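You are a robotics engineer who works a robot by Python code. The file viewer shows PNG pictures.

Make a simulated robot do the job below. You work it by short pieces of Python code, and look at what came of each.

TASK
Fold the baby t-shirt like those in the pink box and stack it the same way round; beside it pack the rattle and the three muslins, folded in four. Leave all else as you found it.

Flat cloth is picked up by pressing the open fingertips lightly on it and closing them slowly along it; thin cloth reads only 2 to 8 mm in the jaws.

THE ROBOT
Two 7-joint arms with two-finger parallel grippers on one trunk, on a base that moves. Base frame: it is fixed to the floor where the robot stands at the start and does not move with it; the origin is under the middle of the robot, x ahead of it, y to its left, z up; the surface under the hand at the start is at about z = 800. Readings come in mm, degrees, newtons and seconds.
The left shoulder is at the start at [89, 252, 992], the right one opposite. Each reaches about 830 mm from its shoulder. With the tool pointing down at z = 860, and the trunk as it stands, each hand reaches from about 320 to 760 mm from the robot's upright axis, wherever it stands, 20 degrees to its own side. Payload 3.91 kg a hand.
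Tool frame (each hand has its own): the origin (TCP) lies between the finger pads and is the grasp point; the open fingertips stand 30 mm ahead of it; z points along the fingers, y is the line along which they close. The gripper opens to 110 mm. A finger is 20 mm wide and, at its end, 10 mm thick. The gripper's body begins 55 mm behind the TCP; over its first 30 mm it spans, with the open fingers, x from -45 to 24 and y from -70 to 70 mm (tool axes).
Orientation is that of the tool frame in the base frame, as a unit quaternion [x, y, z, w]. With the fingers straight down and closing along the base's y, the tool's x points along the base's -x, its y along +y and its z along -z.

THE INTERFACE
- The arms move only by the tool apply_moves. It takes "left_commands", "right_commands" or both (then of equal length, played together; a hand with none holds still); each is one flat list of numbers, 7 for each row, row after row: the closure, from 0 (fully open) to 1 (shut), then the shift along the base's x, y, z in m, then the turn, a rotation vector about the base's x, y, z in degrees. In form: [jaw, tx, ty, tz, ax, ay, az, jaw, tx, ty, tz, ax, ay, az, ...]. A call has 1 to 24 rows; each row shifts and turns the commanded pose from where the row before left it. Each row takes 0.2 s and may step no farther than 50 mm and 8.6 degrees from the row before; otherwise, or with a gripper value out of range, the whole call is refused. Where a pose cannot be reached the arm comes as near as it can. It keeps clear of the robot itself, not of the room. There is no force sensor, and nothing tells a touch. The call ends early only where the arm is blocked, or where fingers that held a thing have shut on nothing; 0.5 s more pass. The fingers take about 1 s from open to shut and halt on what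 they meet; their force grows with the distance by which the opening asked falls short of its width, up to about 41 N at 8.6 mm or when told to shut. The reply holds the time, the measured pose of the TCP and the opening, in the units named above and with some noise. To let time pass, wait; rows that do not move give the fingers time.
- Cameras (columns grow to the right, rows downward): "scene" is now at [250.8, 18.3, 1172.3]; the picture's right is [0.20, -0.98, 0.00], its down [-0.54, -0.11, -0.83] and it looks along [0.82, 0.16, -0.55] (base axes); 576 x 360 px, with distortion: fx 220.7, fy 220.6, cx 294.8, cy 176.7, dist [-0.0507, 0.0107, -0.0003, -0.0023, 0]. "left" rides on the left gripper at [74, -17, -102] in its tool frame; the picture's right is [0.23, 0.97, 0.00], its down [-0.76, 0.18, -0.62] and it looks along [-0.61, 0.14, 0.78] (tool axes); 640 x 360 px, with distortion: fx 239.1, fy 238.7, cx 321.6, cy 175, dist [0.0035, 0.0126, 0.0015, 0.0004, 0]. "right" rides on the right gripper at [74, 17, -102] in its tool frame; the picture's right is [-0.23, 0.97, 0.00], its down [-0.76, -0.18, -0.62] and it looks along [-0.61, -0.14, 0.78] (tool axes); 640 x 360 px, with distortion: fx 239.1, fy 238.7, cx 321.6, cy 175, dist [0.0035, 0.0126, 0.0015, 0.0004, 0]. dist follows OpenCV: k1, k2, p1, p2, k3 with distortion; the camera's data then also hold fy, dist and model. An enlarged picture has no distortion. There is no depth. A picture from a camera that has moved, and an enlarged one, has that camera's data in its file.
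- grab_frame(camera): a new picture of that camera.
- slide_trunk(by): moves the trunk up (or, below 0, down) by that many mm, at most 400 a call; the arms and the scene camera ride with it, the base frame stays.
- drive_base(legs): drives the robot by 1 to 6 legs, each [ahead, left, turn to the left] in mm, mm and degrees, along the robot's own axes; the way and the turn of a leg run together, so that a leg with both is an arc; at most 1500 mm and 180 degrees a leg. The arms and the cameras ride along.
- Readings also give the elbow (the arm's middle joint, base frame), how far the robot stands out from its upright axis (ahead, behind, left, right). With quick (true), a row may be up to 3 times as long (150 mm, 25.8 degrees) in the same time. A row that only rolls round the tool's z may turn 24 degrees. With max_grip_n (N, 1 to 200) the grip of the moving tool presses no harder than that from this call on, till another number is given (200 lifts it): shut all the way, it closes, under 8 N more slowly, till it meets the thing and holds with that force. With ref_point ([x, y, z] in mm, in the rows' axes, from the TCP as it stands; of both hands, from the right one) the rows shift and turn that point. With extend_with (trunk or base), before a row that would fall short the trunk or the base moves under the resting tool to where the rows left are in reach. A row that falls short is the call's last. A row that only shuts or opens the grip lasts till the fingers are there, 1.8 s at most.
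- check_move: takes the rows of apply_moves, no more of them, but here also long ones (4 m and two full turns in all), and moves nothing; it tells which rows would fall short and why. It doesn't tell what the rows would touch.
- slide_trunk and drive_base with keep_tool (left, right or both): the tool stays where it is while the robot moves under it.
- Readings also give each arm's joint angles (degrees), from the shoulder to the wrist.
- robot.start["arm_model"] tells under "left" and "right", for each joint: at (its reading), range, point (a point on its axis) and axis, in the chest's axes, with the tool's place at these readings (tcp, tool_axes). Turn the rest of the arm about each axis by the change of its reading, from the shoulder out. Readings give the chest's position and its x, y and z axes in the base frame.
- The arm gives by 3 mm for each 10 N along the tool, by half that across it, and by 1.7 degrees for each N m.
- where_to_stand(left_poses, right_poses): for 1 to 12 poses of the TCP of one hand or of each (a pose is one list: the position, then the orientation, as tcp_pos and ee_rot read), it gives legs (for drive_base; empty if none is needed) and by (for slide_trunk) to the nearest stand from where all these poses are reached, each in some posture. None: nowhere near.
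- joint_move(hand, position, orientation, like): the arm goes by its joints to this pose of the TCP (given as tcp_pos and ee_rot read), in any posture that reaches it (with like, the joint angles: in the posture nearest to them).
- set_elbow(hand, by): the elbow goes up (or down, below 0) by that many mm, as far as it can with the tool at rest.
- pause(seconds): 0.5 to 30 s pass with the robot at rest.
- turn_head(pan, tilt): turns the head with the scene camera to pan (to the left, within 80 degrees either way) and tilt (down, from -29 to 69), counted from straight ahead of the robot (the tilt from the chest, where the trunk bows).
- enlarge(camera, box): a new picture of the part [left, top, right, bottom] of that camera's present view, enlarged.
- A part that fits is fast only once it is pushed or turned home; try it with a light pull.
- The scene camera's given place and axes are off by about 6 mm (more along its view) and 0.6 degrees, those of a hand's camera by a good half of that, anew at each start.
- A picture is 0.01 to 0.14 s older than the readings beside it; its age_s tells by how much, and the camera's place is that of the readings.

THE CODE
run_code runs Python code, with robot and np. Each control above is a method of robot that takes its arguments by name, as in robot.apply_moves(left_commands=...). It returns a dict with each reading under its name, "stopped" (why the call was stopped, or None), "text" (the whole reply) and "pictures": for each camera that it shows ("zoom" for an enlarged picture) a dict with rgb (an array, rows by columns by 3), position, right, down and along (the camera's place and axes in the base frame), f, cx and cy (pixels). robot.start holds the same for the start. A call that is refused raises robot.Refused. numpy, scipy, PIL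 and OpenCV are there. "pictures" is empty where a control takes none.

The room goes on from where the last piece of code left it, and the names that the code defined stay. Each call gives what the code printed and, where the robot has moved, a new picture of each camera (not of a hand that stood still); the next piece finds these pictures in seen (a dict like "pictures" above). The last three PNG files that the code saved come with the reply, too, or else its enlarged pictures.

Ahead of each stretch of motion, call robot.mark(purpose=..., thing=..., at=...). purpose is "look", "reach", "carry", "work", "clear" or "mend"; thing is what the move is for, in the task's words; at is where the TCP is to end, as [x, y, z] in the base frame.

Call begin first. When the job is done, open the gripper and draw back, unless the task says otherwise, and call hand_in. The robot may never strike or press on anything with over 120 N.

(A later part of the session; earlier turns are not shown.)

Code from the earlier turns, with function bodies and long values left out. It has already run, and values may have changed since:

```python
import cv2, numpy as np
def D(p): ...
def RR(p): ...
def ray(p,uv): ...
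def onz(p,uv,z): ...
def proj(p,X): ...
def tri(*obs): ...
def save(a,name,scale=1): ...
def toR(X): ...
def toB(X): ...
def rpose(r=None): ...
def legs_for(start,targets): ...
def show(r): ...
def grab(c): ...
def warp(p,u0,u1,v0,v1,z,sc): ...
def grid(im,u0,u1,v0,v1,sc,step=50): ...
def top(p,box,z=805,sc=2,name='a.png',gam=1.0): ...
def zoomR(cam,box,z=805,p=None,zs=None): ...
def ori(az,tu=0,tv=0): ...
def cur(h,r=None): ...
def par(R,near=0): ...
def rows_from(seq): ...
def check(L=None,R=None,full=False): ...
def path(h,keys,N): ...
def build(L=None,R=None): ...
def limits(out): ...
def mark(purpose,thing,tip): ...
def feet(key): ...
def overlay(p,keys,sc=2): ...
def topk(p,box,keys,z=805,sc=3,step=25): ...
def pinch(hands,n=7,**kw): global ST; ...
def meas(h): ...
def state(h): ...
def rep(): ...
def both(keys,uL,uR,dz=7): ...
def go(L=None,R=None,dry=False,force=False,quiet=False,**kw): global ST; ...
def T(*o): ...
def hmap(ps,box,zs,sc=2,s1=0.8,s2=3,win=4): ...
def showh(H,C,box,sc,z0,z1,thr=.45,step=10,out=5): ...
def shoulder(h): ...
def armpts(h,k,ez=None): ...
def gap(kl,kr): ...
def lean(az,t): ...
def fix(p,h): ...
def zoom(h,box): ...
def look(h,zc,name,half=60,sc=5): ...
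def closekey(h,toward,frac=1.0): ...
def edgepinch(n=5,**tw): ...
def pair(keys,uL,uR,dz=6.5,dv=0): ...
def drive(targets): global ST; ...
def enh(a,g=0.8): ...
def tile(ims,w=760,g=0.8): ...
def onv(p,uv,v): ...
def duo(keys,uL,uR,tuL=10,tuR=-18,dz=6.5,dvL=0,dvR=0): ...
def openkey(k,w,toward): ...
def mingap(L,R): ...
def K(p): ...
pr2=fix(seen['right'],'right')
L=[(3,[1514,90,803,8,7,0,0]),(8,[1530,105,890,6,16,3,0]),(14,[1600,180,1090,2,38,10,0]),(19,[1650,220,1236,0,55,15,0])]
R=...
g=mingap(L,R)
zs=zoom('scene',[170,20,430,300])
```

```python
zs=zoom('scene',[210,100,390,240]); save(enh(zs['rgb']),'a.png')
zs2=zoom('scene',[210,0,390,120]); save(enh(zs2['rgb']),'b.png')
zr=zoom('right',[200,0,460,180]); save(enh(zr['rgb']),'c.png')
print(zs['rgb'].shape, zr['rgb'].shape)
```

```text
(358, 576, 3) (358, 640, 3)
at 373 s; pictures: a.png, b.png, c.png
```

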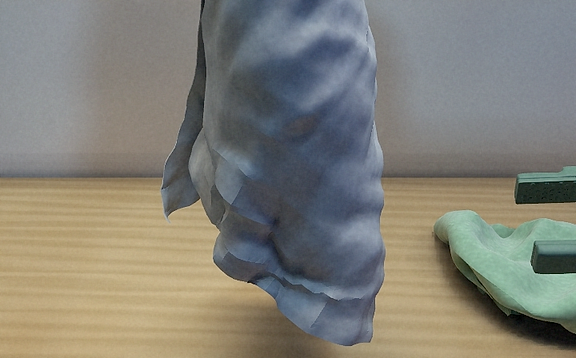

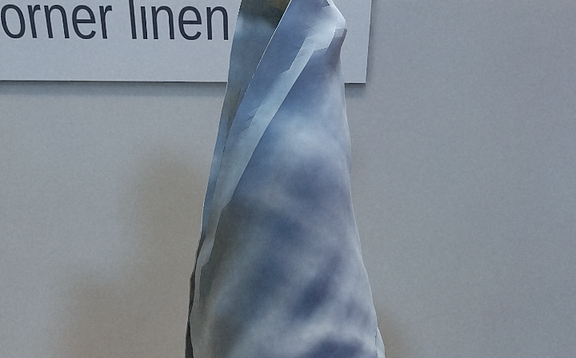

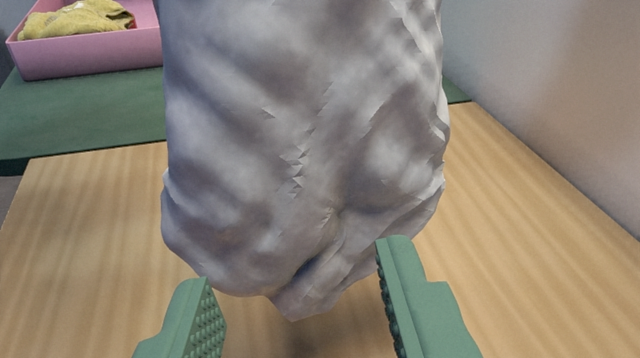

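```python
for nm,uv in (('tip',(167,218)),('low',(370,343)),('mid',(215,262))):
    for v in (160,190,220,250,280):
        X=onv(zs,uv,v); print(nm,np.round(X),round(np.linalg.norm(X-state('left')[:3])))
zl=zoom('left',[240,90,430,230]); save(enh(zl['rgb']),'a.png')
save(enh(zoom('scene',[235,140,305,205])['rgb']),'b.png')
```

```text
tip [1584.  160.  994.] 258
tip [1577.  190.  974.] 274
tip [1571.  220.  953.] 294
tip [1564.  250.  933.] 317
tip [1557.  280.  912.] 342
low [1709.  160.  893.] 353
low [1717.  190.  861.] 382
low [1724.  220.  829.] 414
low [1731.  250.  797.] 447
low [1739.  280.  765.] 483
mid [1610.  160.  962.] 283
mid [1606.  190.  938.] 303
mid [1602.  220.  914.] 326
mid [1598.  250.  890.] 351
mid [1594.  280.  866.] 379
at 373 s; pictures: a.png, b.png
```

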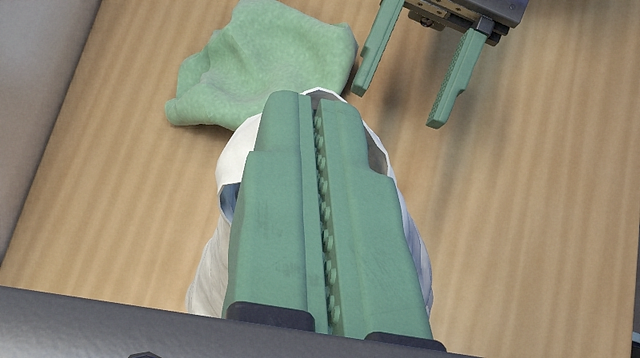

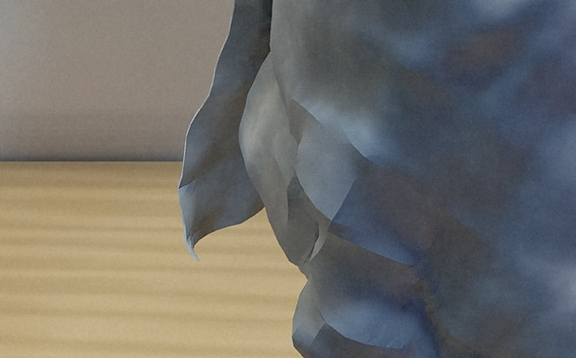

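```python
ims=[]
for b in ([245,0,345,62],[245,55,345,117],[245,110,345,172],[248,168,352,233]):
    ims.append(zoom('scene',b)['rgb'])
im=np.vstack(ims).astype(float)
lo,hi=np.percentile(im,1),np.percentile(im,99)
im=np.clip((im-lo)/(hi-lo),0,1)**0.75*255
save(im.astype(np.uint8),'a.png')
```

```text
at 373 s; pictures: a.png
```

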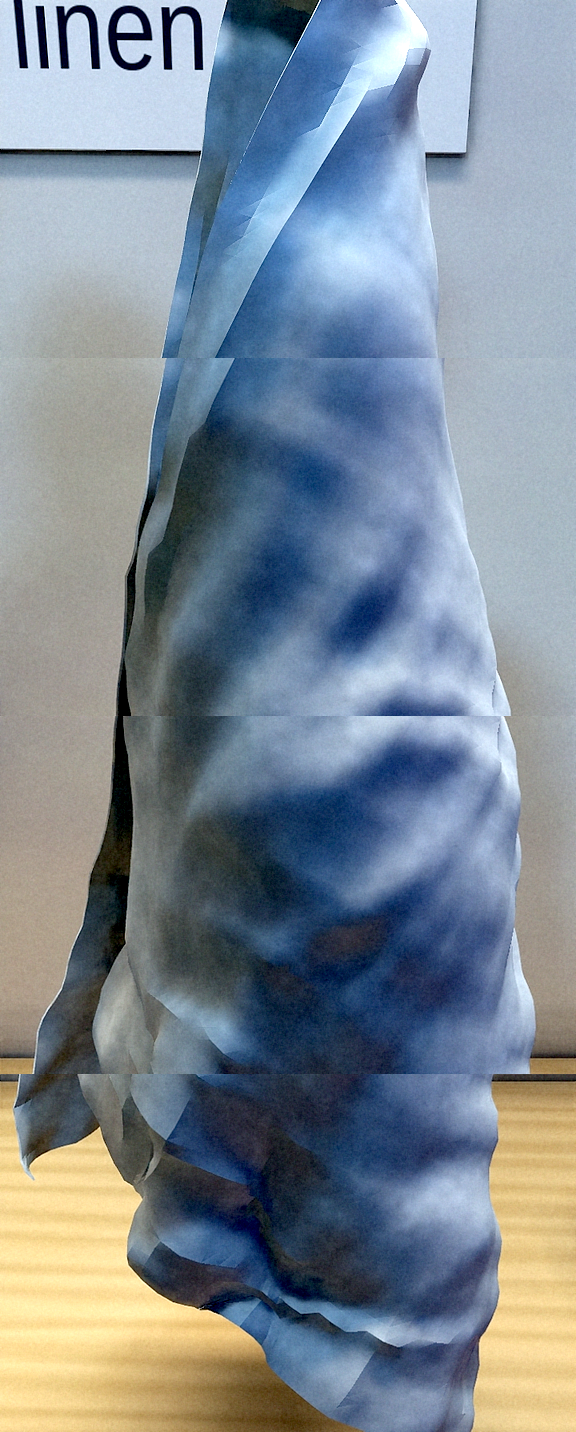

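```python
def epi(p,uv,q,vs=np.arange(120,330,15)):
    im=enh(q['rgb']).copy()
    for v in vs:
        X=onv(p,uv,v); c=proj(q,toB(X))[0]
        cv2.circle(im,(int(c[0]),int(c[1])),2,(255,0,0),-1); 
        if v%30==0: cv2.putText(im,str(v),(int(c[0])+3,int(c[1])-3),0,0.35,(255,0,0),1)
    return im
zr=zoom('right',[180,10,480,200])
ims=[epi(zs,uv,zr) for uv in ((370,343),(167,218))]
save(np.vstack(ims),'a.png')
```

```text
at 373 s; pictures: a.png
```

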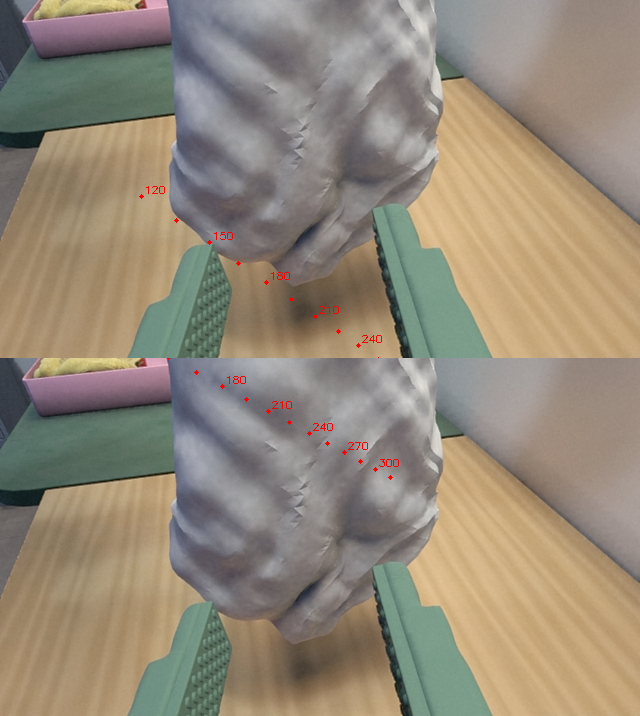

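```python
L=[(14,[1660,290,1240,80,-4,52,0])]
R=[(14,[1790,135,975,140,-62,52,40])]
print(np.round(ori(*R[0][1][3:6]).as_matrix(),2))
g=mingap(L,R);print(g); go(L=L,R=R,dry=True)
```

```text
[[-0.12  0.64 -0.76]
 [ 0.1   0.77  0.63]
 [ 0.99 -0.   -0.16]]
(247, 'body', 'cam', 14)
NOT MOVED 14 {'left': (6.0, 7.8), 'right': (6.9, 3.1)} every row is in reach
at 373 s; pictures: scene
```

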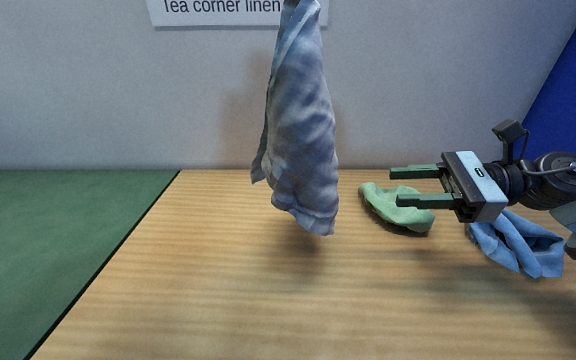

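```python
mark('mend','three muslins',[1660,290,1240]); go(L=L,R=R)
ST=robot.pause(seconds=1.0)
zs=zoom('scene',[220,90,380,230]); save(enh(zs['rgb']),'a.png')
zr=zoom('right',[180,0,480,190]); save(enh(zr['rgb']),'b.png')
```

```text
rows 14 t 376.4 stopped None base [1649.78 -357.78   90.1 ] [-249.0, 265.0]
   left [1659.9  290.  1239.6   80.    -4.    51.8] err [-0.1  0.  -0.4] w 0.9 j [ 166.   -5.  -77.   47. -111.   94.   39.]
   right [1789.6  134.8  975.4  140.   -62.1   52.1] err [-0.4 -0.2  0.4] w 41.4 j [ 109.   78.  -67.  142. -128.   20.   41.]
at 379 s; pictures: scene, right, left, a.png, b.png
```

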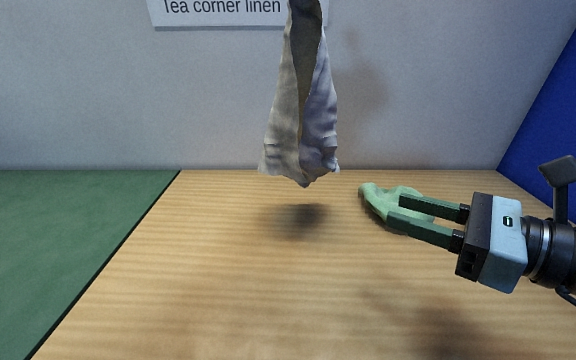

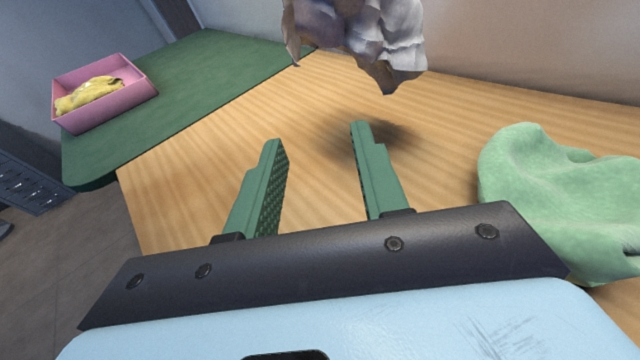

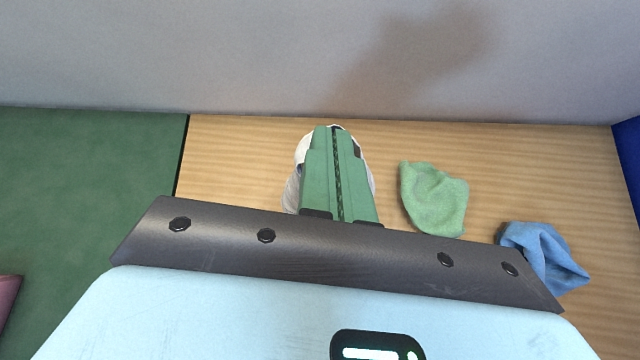

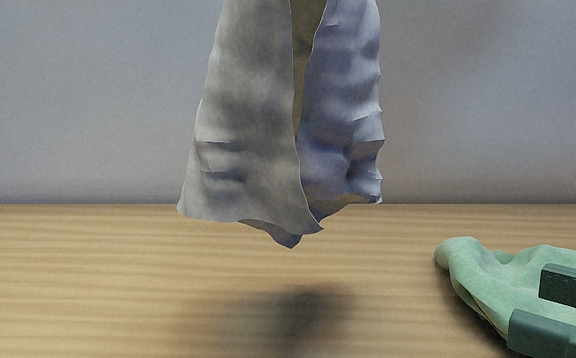

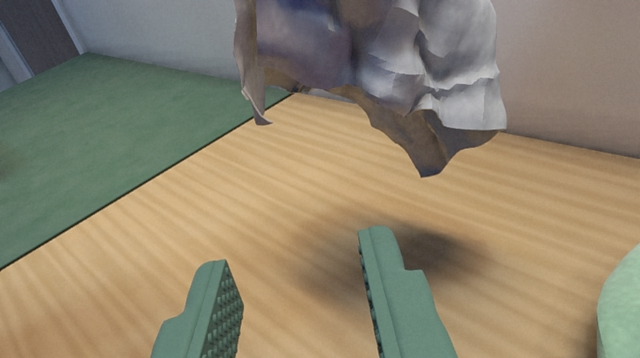

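```python
A0=state('left')[:3]
for a_,b_ in (((323,229),(270,123)),((292,248),(428,177)),((381,202),(503,130))):
    X,res=T((zs,a_,1),(zr,b_,1)); print(np.round(X),res,round(np.linalg.norm(X-A0)))
ims=[]
for b in ([250,0,350,62],[250,62,350,124],[250,124,350,196]):
    ims.append(zoom('scene',b)['rgb'])
im=np.vstack(ims).astype(float)
lo,hi=np.percentile(im,1),np.percentile(im,99)
save((np.clip((im-lo)/(hi-lo),0,1)**0.75*255).astype(np.uint8),'a.png')
save(enh(zoom('right',[270,0,440,100])['rgb']),'b.png')
```

```text
[1678.  210.  971.] [1.2 1.2] 281
[1664.  360.  852.] [1.2 1.2] 395
[1743.  336.  919.] [1.1 1.1] 334
at 379 s; pictures: a.png, b.png
```

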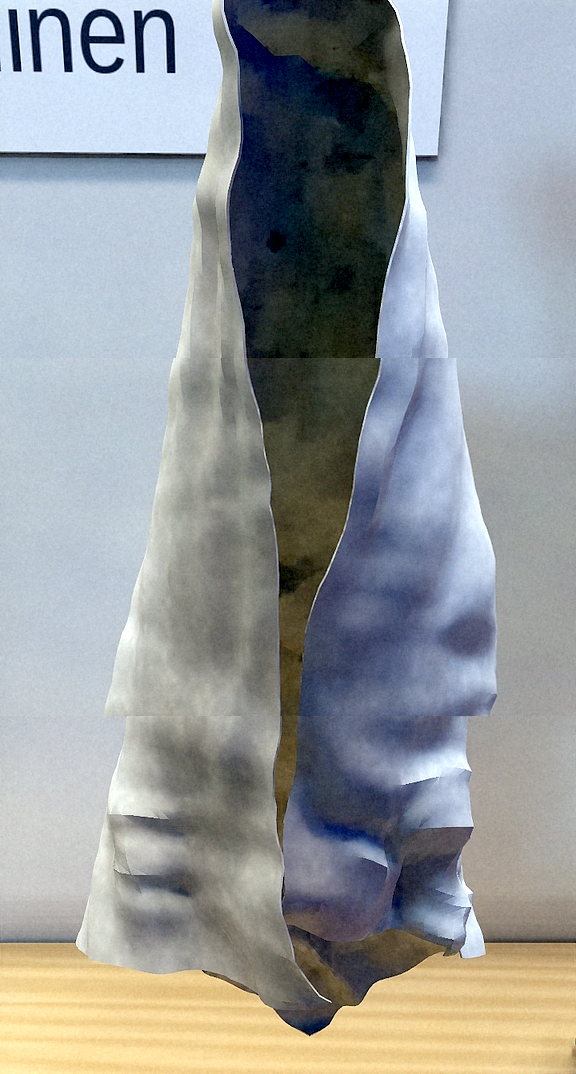

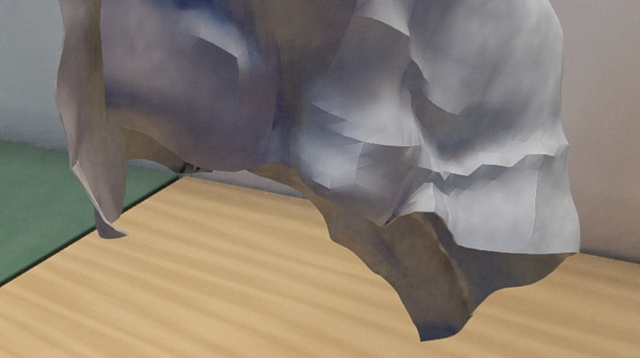

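```python
zs=zoom('scene',[265,130,335,195]); zr=zoom('right',[255,0,365,80])
def epi2(p,uvs,q,vs):
    a=enh(p['rgb']).copy(); im=enh(q['rgb']).copy()
    for i,uv in enumerate(uvs):
        cv2.circle(a,tuple(int(x) for x in uv),3,(255,0,0),1); cv2.putText(a,str(i),(int(uv[0])+4,int(uv[1])-4),0,0.5,(255,0,0),1)
        for v in vs:
            X=onv(p,uv,v); c=proj(q,toB(X))[0]
            cv2.circle(im,(int(c[0]),int(c[1])),1,(255,0,0),-1)
            if v%20==0: cv2.putText(im,str(v),(int(c[0])+2,int(c[1])-3),0,0.3,(255,0,0),1)
    return a,im
save(enh(zs['rgb']),'a.png'); save(enh(zr['rgb']),'b.png')
```

```text
at 379 s; pictures: a.png, b.png
```

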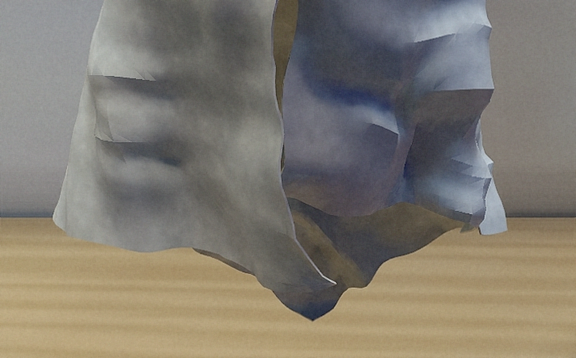

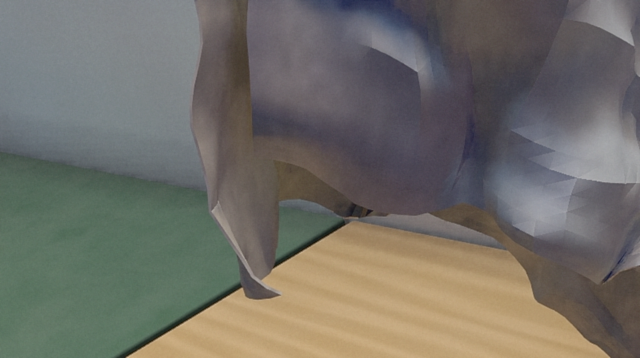

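```python
a,b=epi2(zs,[(335,283),(296,238),(281,170),(274,60),(310,291),(265,287),(225,258),(190,248)],zr,np.arange(190,265,5))
save(np.vstack([np.pad(a,((0,0),(0,64),(0,0))),b]),'a.png')
```

```text
at 379 s; pictures: a.png
```

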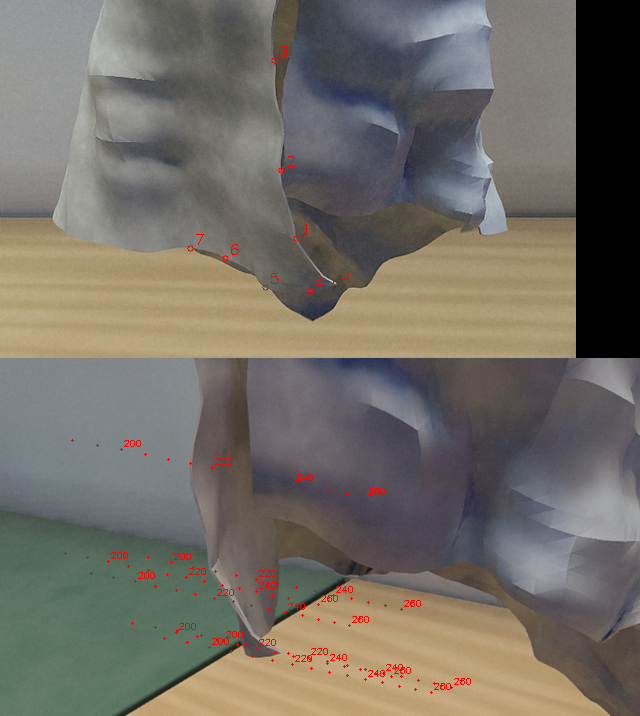

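```python
d=np.array([np.cos(np.radians(160)),np.sin(np.radians(160)),0])
G=np.array([1651,217,979.]); o=lean(160,86)
pre=list(G-d*55)+o+[26]
mark('reach','three muslins',G)
go(R=[(7,pre)])
zr=zoom('right',[230,30,420,160]); zs=zoom('scene',[265,130,365,200])
kg=list(G)+o+[26]
save(overlay(zr,[kg],sc=1.5),'a.png'); save(overlay(zs,[kg,meas('right')],sc=1.5),'b.png')
```

```text
rows 7 t 380.6 stopped None base [1649.78 -357.78   90.1 ] [-249.0, 265.0]
   left [1660.   289.9 1239.6   79.9   -3.9   51.8] err [ 0.  -0.1 -0.4] w 0.9 j [ 166.   -5.  -77.   47. -111.   94.   39.]
   right [1703.   198.   979.3  159.8  -81.1   29.4] err [ 0.4 -0.2  0.3] w 27.5 j [106.  54. -65. 116. -62.  20. -34.]
at 382 s; pictures: scene, right, a.png, b.png
```

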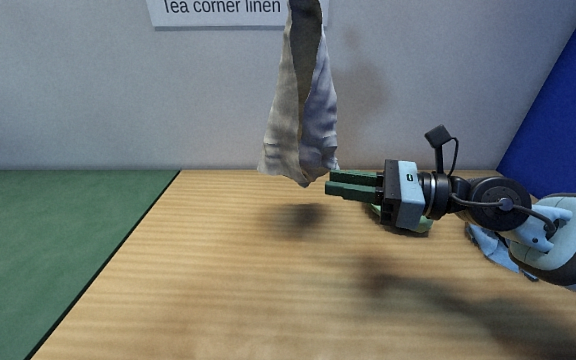

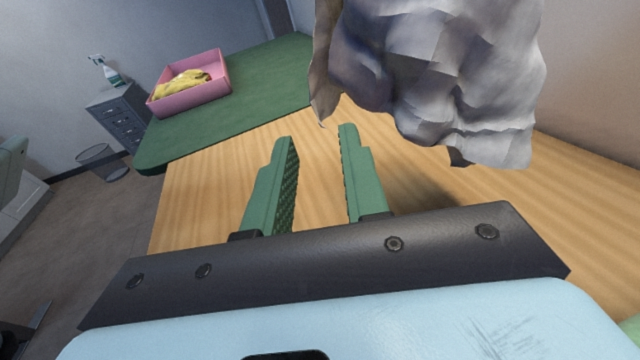

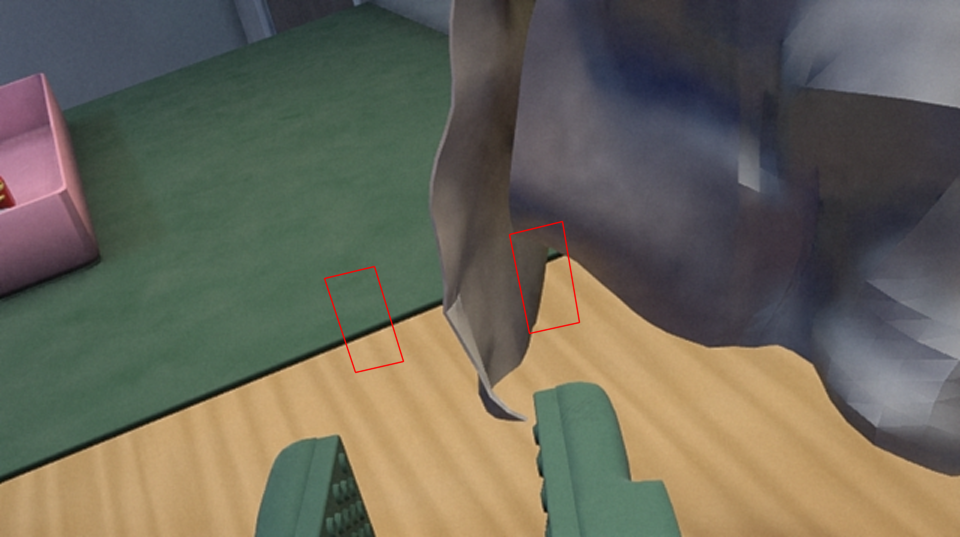

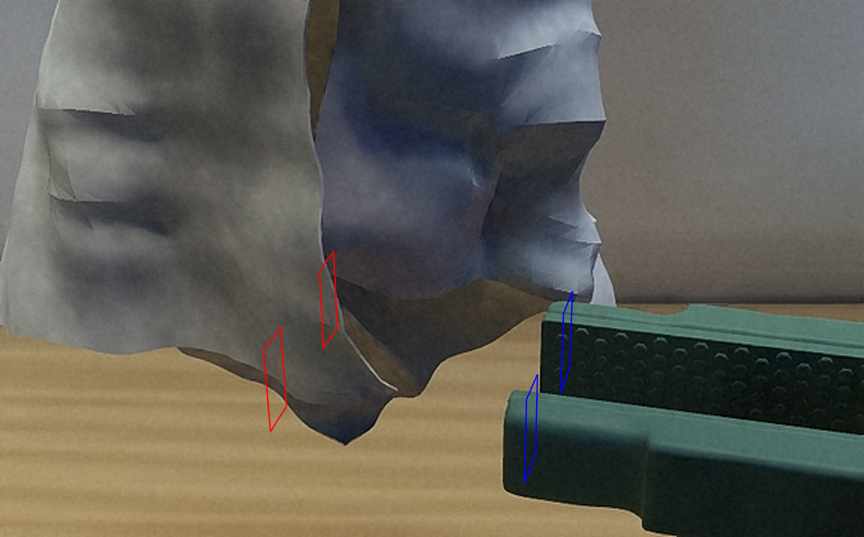

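```python
G=np.array([1654,218,983.]); kg=list(G)+o+[26]; kc=list(G)+o+[0]
go(R=[(4,kg),(8,kc),(9,kc)])
zr=zoom('right',[230,30,420,160]); zs=zoom('scene',[255,120,365,200])
save(enh(zr['rgb']),'a.png'); save(enh(zs['rgb']),'b.png')
```

```text
rows 9 t 383.9 stopped None base [1649.78 -357.78   90.1 ] [-249.0, 265.0]
   left [1659.9  289.9 1239.6   80.    -4.    51.8] err [-0.1 -0.1 -0.4] w 0.9 j [ 166.   -5.  -77.   47. -110.   94.   39.]
   right [1654.2  217.9  982.4  159.8  -80.9   29.7] err [ 0.2 -0.1 -0.6] w 1.8 j [115.  47. -75. 112. -68.  15. -26.]
at 385 s; pictures: scene, right, a.png, b.png
```

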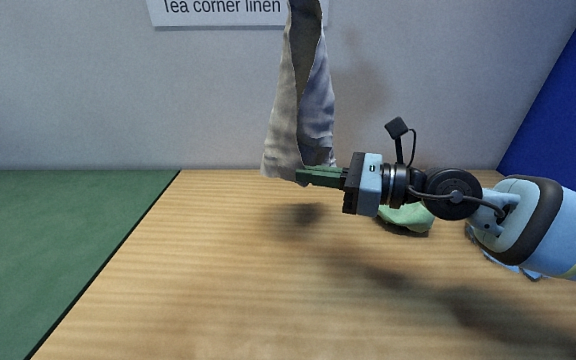

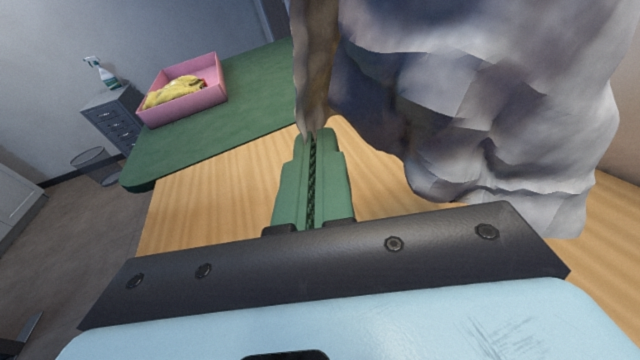

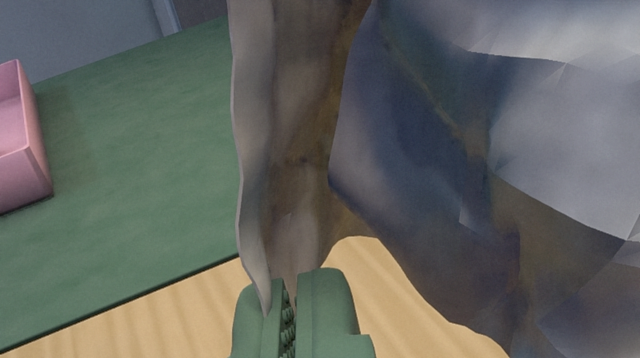

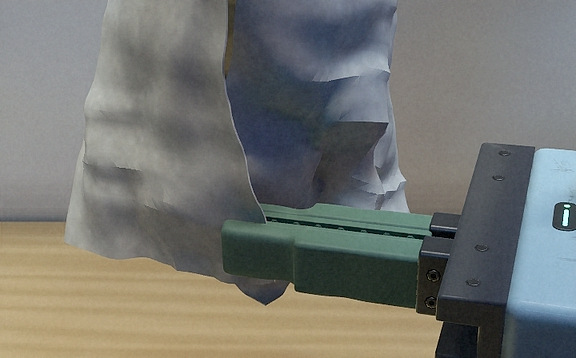

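```python
L=[(5,[1612,268,1246,95,10,40,0]),(11,[1540,215,1218,115,26,20,0]),(19,[1495,150,1135,135,35,4,0])]
R=[(5,[1700,200,1030,166,-68,22,0]),(11,[1735,175,1075,174,-45,12,0]),(19,[1747,150,1141,180,-22,4,0])]
a=path('left',L,19);b=path('right',R,19); print(np.round(np.linalg.norm(a[:,:3]-b[:,:3],axis=1)))
g=mingap(L,R);print(g); go(L=L,R=R,dry=True)
```

```text
[267. 262. 256. 250. 245. 243. 242. 241. 242. 244. 245. 245. 244. 242. 241. 242. 244. 247. 250. 252.]
(163, 'body', 'cam', 0)
NOT MOVED 19 {'left': (17.4, 6.6), 'right': (16.5, 4.6)} every row is in reach
at 385 s; pictures: scene
```

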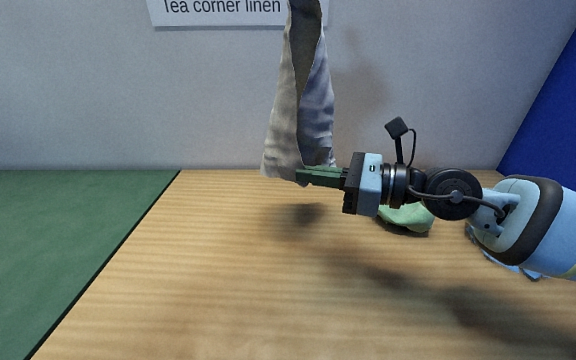

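```python
mark('work','three muslins',[1747,150,1141]); go(L=L,R=R)
save(cv2.resize(enh(grab('scene')['rgb']),None,fx=2,fy=2,interpolation=cv2.INTER_CUBIC),'a.png')
```

```text
rows 19 t 389.4 stopped None base [1649.78 -357.78   90.1 ] [-249.0, 265.0]
   left [1494.9  150.3 1134.6  135.2   35.1    4.3] err [-0.1  0.3 -0.4] w 0.9 j [142.  37. -53.  84. -63. 104. 110.]
   right [1747.   149.9 1140.5  180.   -21.9    4. ] err [-0.  -0.1 -0.5] w 1.8 j [160.  29. -78.  77. -56. 102. -28.]
at 390 s; pictures: scene, right, left, a.png
```

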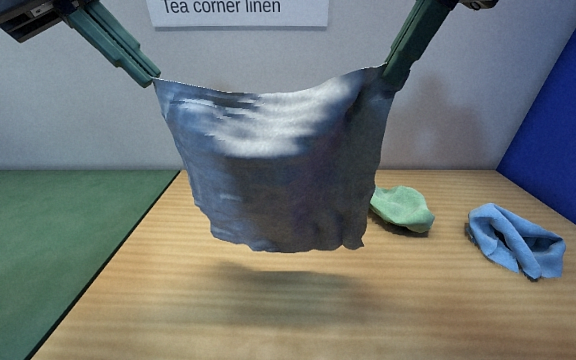

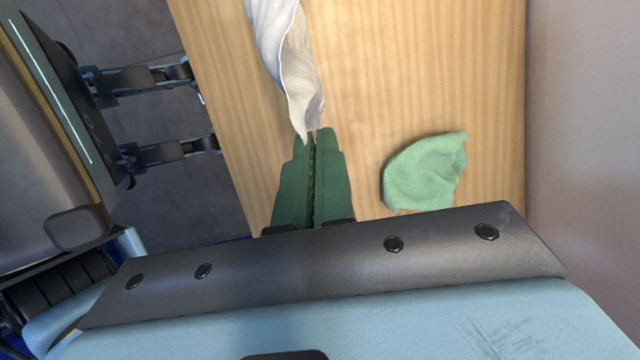

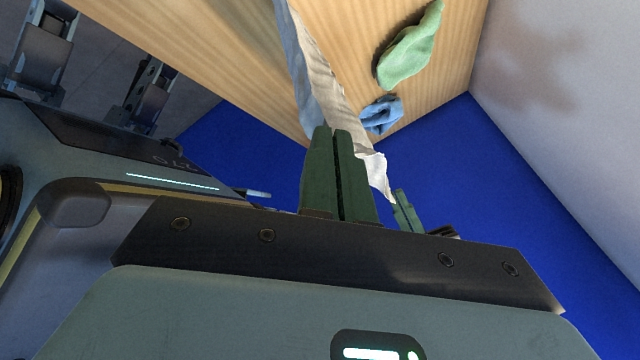

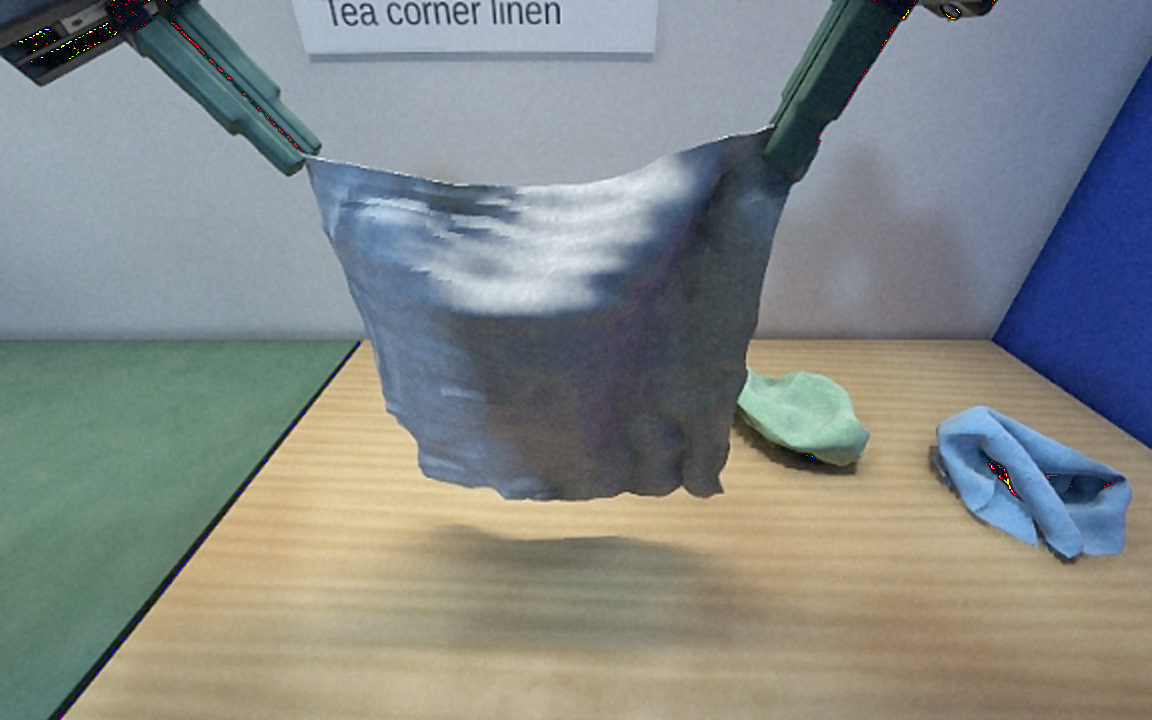

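```python
zs=zoom('scene',[140,50,410,260]); save(enh(zs['rgb']),'a.png')
z2=zoom('scene',[175,170,305,260]); save(enh(z2['rgb']),'b.png')
ps=grab('scene')
for uv in ((153,79),(210,233),(255,249),(361,246),(387,63),(250,93)):
    print(uv,np.round(onv(ps,uv,155)))
```

```text
(153, 79) [1490.  155. 1139.]
(210, 233) [1505.  155.  903.]
(255, 249) [1576.  155.  864.]
(361, 246) [1760.  155.  871.]
(387, 63) [1743.  155. 1154.]
(250, 93) [1595.  155. 1123.]
at 391 s; pictures: a.png, b.png
```

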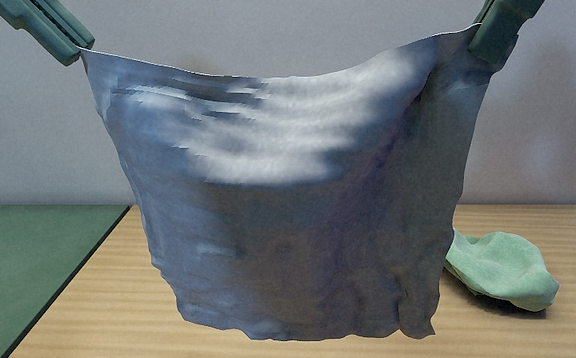

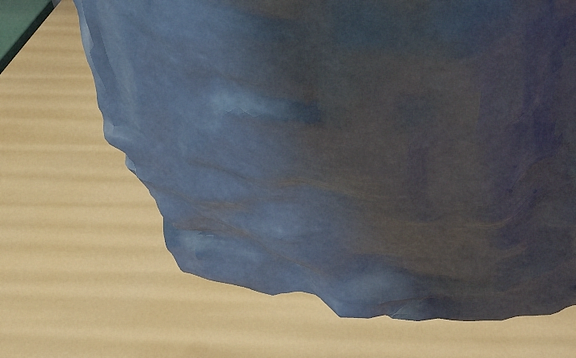

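```python
def bodypts(h,k):
    R_=ori(*k[3:6]);tip=np.array(k[:3],float)
    P=[tip+R_.apply([x,y,z]) for x in (-45,24) for y in (-70,70) for z in (-85,-115)]
    c=np.array([80,-17 if h=='left' else 17,-138])
    P+=[tip+R_.apply(c+np.array([a,b,d])) for a in (-20,20) for b in (-22,22) for d in (-18,18)]
    return np.array(P)
def lr(keys):
    "keys: n,v,z,tv,w,(uL,azL,tuL),(uR,azR,tuR)"
    return dict(L=[(n,[l[0],v,z,l[1],l[2],tv,w]) for n,v,z,tv,w,l,r in keys],R=[(n,[r[0],v,z+4,r[1],r[2],tv,w]) for n,v,z,tv,w,l,r in keys])
l_=(1484,130,32);r_=(1749,180,-18)
KK=lr([(6,55,1102,6,0,l_,r_),(9,85,1072,4,0,l_,r_),(15,190,1010,0,0,l_,r_),(21,262,938,0,0,l_,r_)])
go(**KK,dry=True)
print(bodypts('left',[1484,110,815,125,20,26,0])[:,2].min())
```

```text
NOT MOVED 21 {'left': (22.4, 1.5), 'right': (22.4, 1.0)} every row is in reach
842.9627347625603
at 391 s; pictures: scene
```

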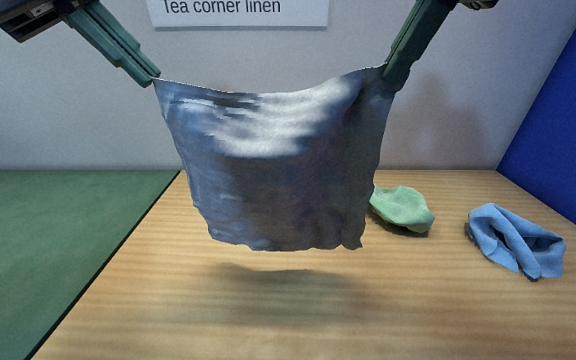

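```python
mark('work','three muslins',[1484,262,938]); go(**KK)
zs=zoom('scene',[170,140,420,320]); save(enh(zs['rgb']),'a.png')
pl=fix(grab('left'),'left');pr=fix(grab('right'),'right')
save(np.vstack([top(zs,(1440,1800,50,280),z=803,sc=2,name=None),np.hstack([top(pl,(1440,1620,50,280),z=801,sc=2,name=None),top(pr,(1620,1800,50,280),z=805,sc=2,name=None)])]),'b.png')
```

```text
rows 21 t 395.2 stopped None base [1649.78 -357.78   90.1 ] [-249.0, 265.0]
   left [1483.4  262.3  937.8  129.9   31.8    0.1] err [-0.6  0.3 -0.2] w 0.9 j [123.  35. -59.  75. -76.  96.  84.]
   right [1749.   261.3  941.   179.8  -17.8    0.4] err [-0.  -0.7 -1. ] w 1.8 j [140.  26. -85.  71. -70.  91. -41.]
at 396 s; pictures: scene, right, left, a.png, b.png
```

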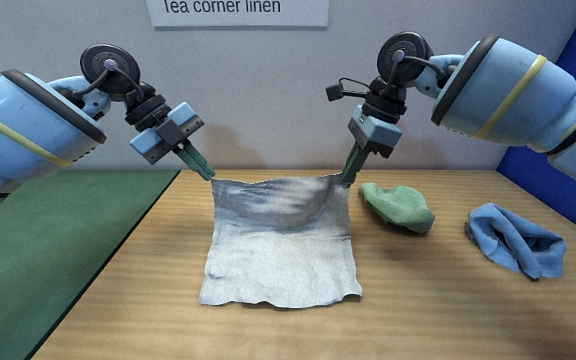

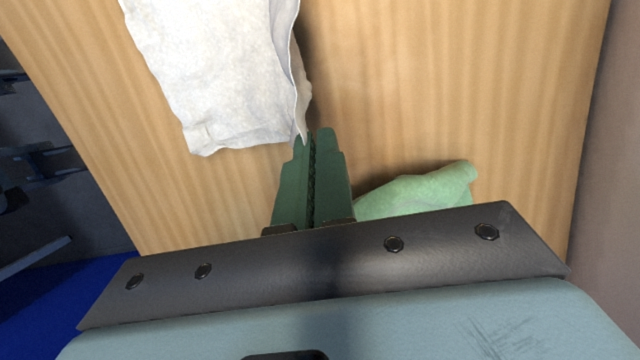

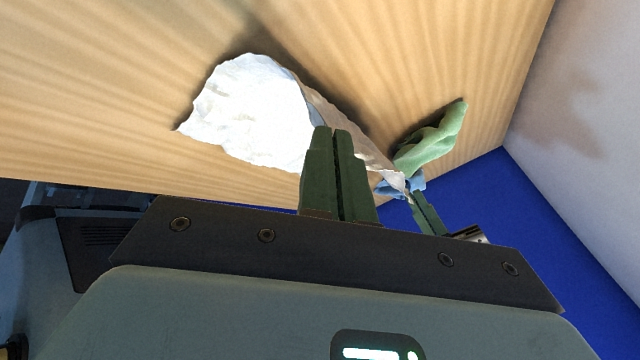

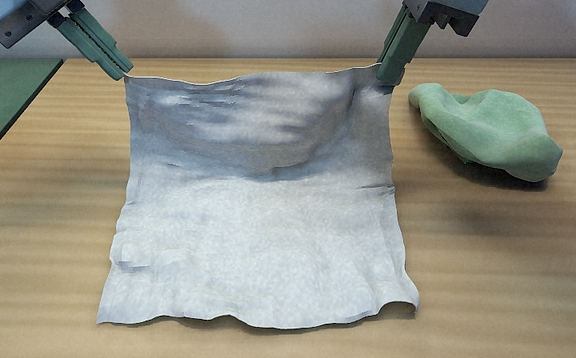

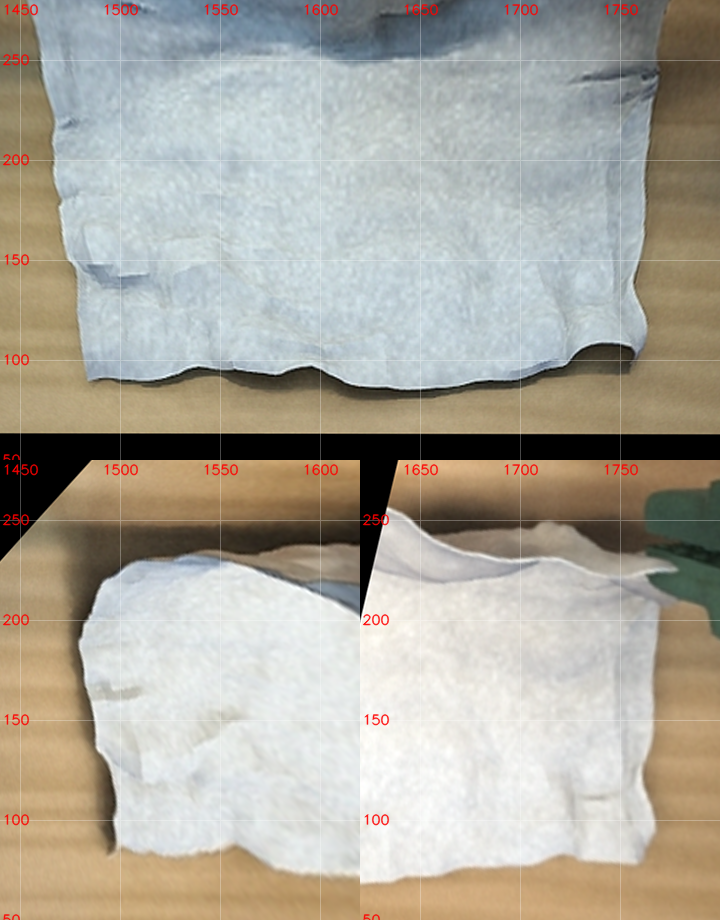

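```python
L=[(3,[1484,205,934,130,29,8,0]),(6,[1484,148,910,128,26,17,0]),(9,[1484,106,860,126,22,24,0]),(12,[1484,94,820,125,20,26,0])]
R=[(3,[1750,208,928,180,-16,10,0]),(6,[1751,160,902,180,-15,21,0]),(9,[1751,121,858,180,-14,29,0]),(12,[1751,109,824,180,-14,31,0])]
mark('work','three muslins',[1484,94,820]); go(L=L,R=R)
zs=zoom('scene',[170,200,400,340]); save(enh(zs['rgb']),'a.png')
pl=fix(grab('left'),'left');pr=fix(grab('right'),'right')
save(np.vstack([top(zs,(1440,1800,50,280),z=803,sc=2,name=None),np.hstack([top(pl,(1440,1620,50,280),z=801,sc=2,name=None),top(pr,(1620,1800,50,280),z=805,sc=2,name=None)])]),'b.png')
```

```text
rows 12 t 398.6 stopped None base [1649.78 -357.78   90.1 ] [-249.0, 265.0]
   left [1483.8   94.2  819.5  124.8   20.    25.6] err [-0.2  0.2 -0.5] w 0.9 j [ 108.   60.  -67.  142. -111.   78.  115.]
   right [1751.4  107.6  823.4  179.8  -14.    30.8] err [ 0.4 -1.4 -0.6] w 1.8 j [ 137.   45.  -98.  140. -118.   74.   11.]
at 399 s; pictures: scene, right, left, a.png, b.png
```

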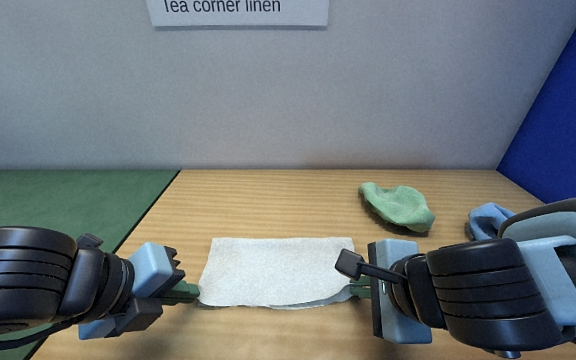

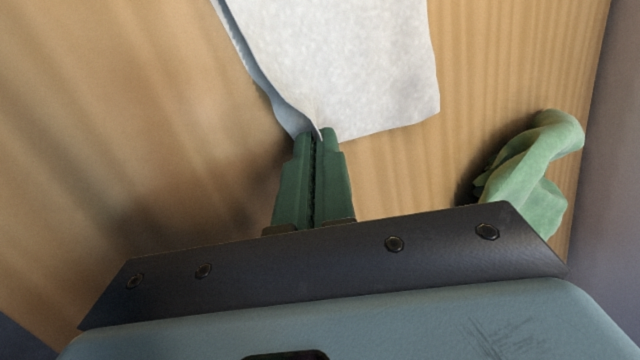

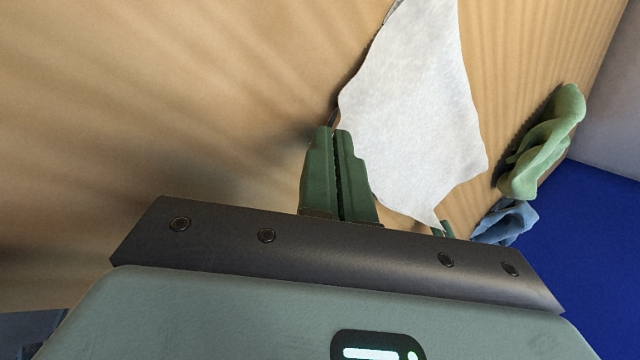

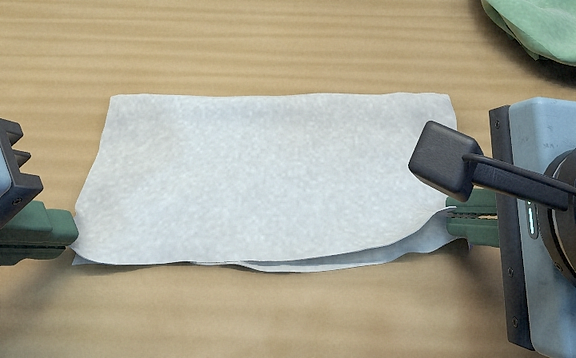

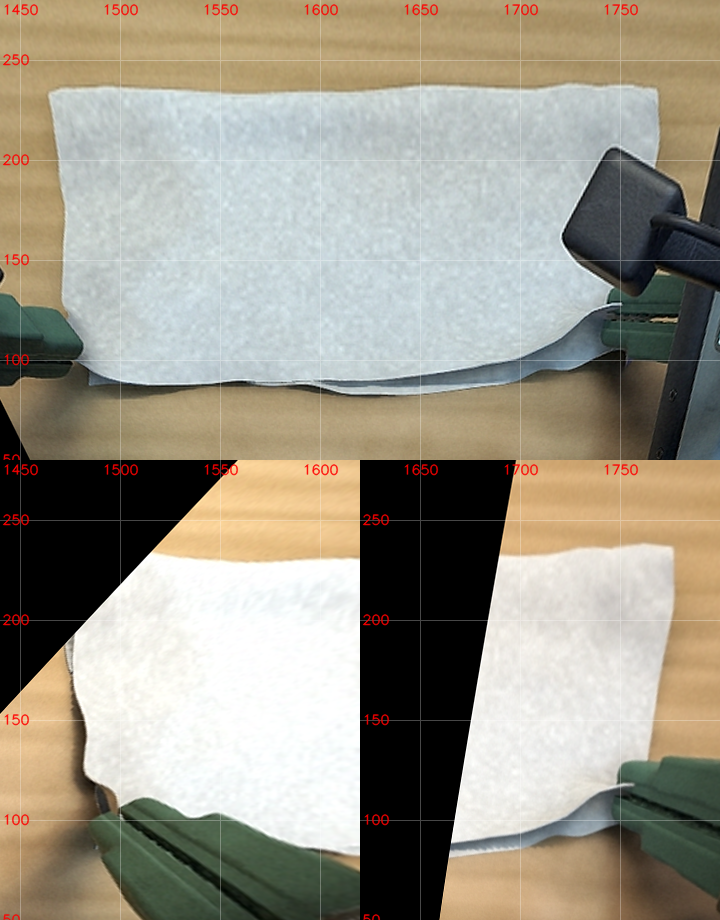

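```python
kl=[1484,96,814,125,20,26,0]; kr=[1752,108,815,180,-14,30,0]
kl2=[1483,97,816,125,20,26,14]; kr2=openkey(kr,16,(0,-1))
L0=[(2,kl),(4,kl2),(6,[1462,88,836,124,17,20,16]),(8,[1455,105,880,118,10,8,30])]
R0=[(2,kr),(4,kr2),(6,[1776,100,834,180,-13,24,16]),(8,[1782,100,884,190,-8,13,30])]
uM=1619
L=L0+[(15,[1530,205,875,98,2,-8,56]),(21,[uM,206,826,90,0,-10,60])]
R=R0+[(15,[1712,92,878,243,0,13,56]),(21,[uM,104,830,270,0,13,60])]
print(mingap(L,R)); go(L=L,R=R,dry=True)
for a_,b_ in ((-10,13),(-6,13),(-6,16),(-12,12),(-4,18),(-8,10)): print(a_,b_,gap([uM,206,802,90,0,a_,60],[uM,104,805,270,0,b_,60]))
```

```text
(35, 'fore', 'fore', 21)
NOT MOVED 23 {'left': (29.6, 7.7), 'right': (31.4, 8.4)} every row is in reach
-10 13 (36, 'fore', 'fore')
-6 13 (31, 'fore', 'fore')
-6 16 (40, 'fore', 'fore')
-12 12 (36, 'fore', 'fore')
-4 18 (43, 'body', 'body')
-8 10 (25, 'fore', 'fore')
at 399 s; pictures: scene
```

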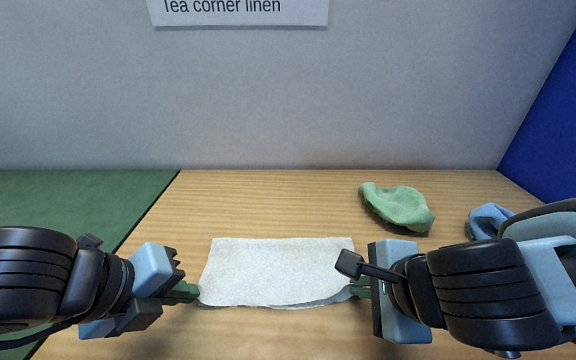

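```python
mark('work','three muslins',kl); go(L=[(2,kl)],R=[(2,kr)],quiet=True)
mark('clear','three muslins',L0[-1][1]); go(L=[(n-2,k) for n,k in L0[1:]],R=[(n-2,k) for n,k in R0[1:]])
zs=zoom('scene',[170,200,400,340]); save(enh(zs['rgb']),'a.png')
pl=fix(grab('left'),'left');pr=fix(grab('right'),'right')
save(np.vstack([top(zs,(1440,1800,50,280),z=803,sc=2,name=None),np.hstack([top(pl,(1440,1620,50,280),z=801,sc=2,name=None),top(pr,(1620,1800,50,280),z=805,sc=2,name=None)])]),'b.png')
```

```text
rows 6 t 401.2 stopped None base [1649.78 -357.78   90.1 ] [-249.0, 265.0]
   left [1455.   105.   879.9  118.    10.1    7.8] err [-0.   0.  -0.1] w 30.4 j [121.  51. -64. 123. -85.  98. 100.]
   right [1782.1   99.8  884.   190.1   -8.2   12.8] err [ 0.1 -0.2 -0. ] w 29.7 j [146.  45. -92. 126. -83.  82. -18.]
at 401 s; pictures: scene, right, left, a.png, b.png
```

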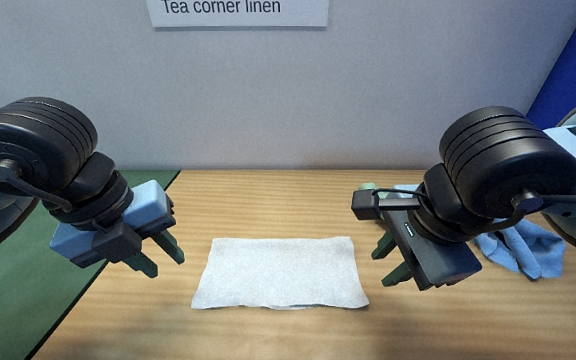

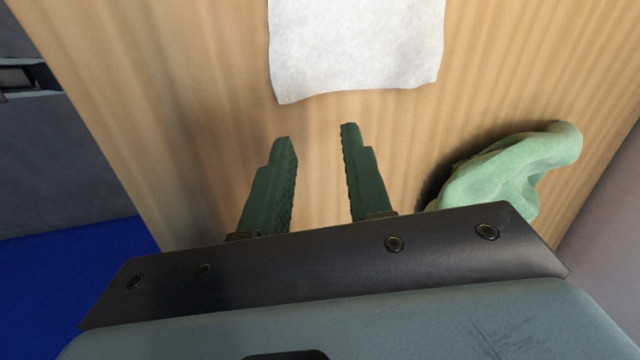

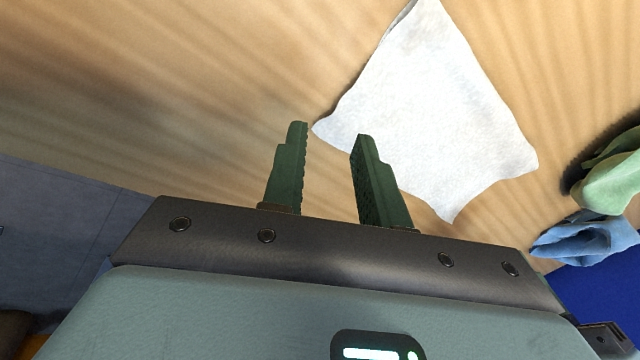

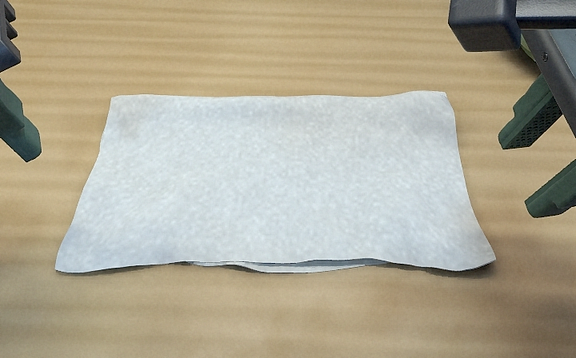

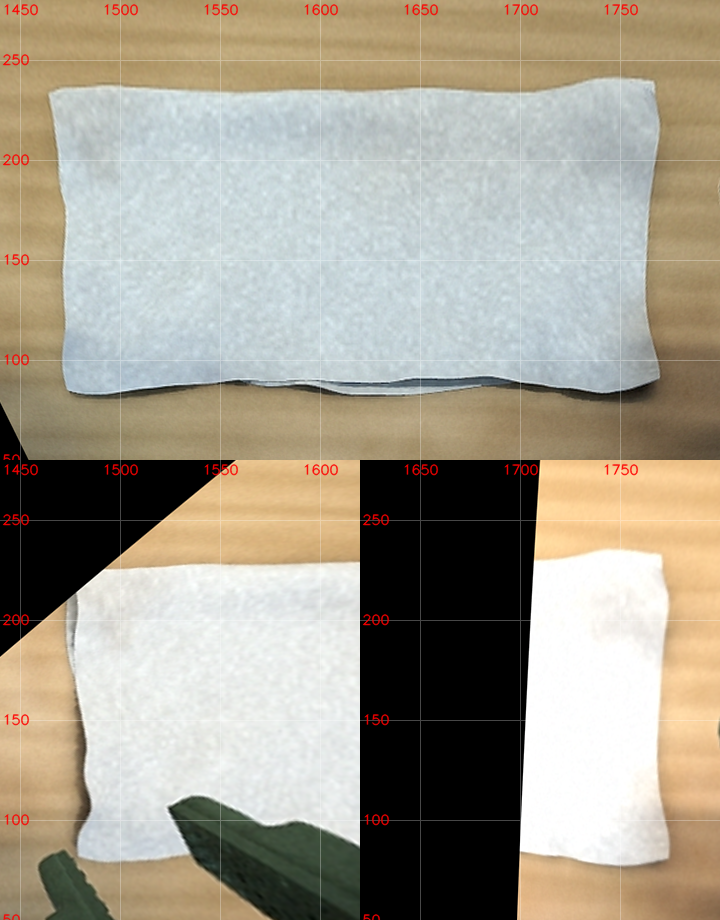

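```python
uM=1622
L=[(7,[1530,205,875,98,2,-7,56]),(13,[uM,204,828,90,0,-8,60])]
R=[(7,[1714,90,878,243,0,13,56]),(13,[uM,100,832,270,0,11,60])]
g=mingap(L,R);print(g)
if g[0]>20:
    mark('reach','three muslins',[uM,100,800]); go(L=L,R=R)
    pl=fix(grab('left'),'left');pr=fix(grab('right'),'right')
    save(np.vstack([topk(pl,(1440,1800,50,260),[state('left'),state('right')],z=804,sc=2.5),topk(pr,(1440,1800,50,260),[state('left'),state('right')],z=806,sc=2.5)]),'a.png')
```

```text
(29, 'fore', 'fore', 13)
rows 14 t 404.4 stopped None base [1649.78 -357.78   90.1 ] [-249.0, 265.0]
   left [1621.5  204.5  827.5   90.1   -0.2   -8. ] err [-0.5  0.5 -0.5] w 59.4 j [130.  10. -86.  72. -81. 100.  64.]
   right [1621.8   99.6  831.6  270.     0.1   11.2] err [-0.2 -0.4 -0.4] w 59.6 j [141.  11. -95. 107. -88.  85. -84.]
at 404 s; pictures: scene, right, left, a.png
```

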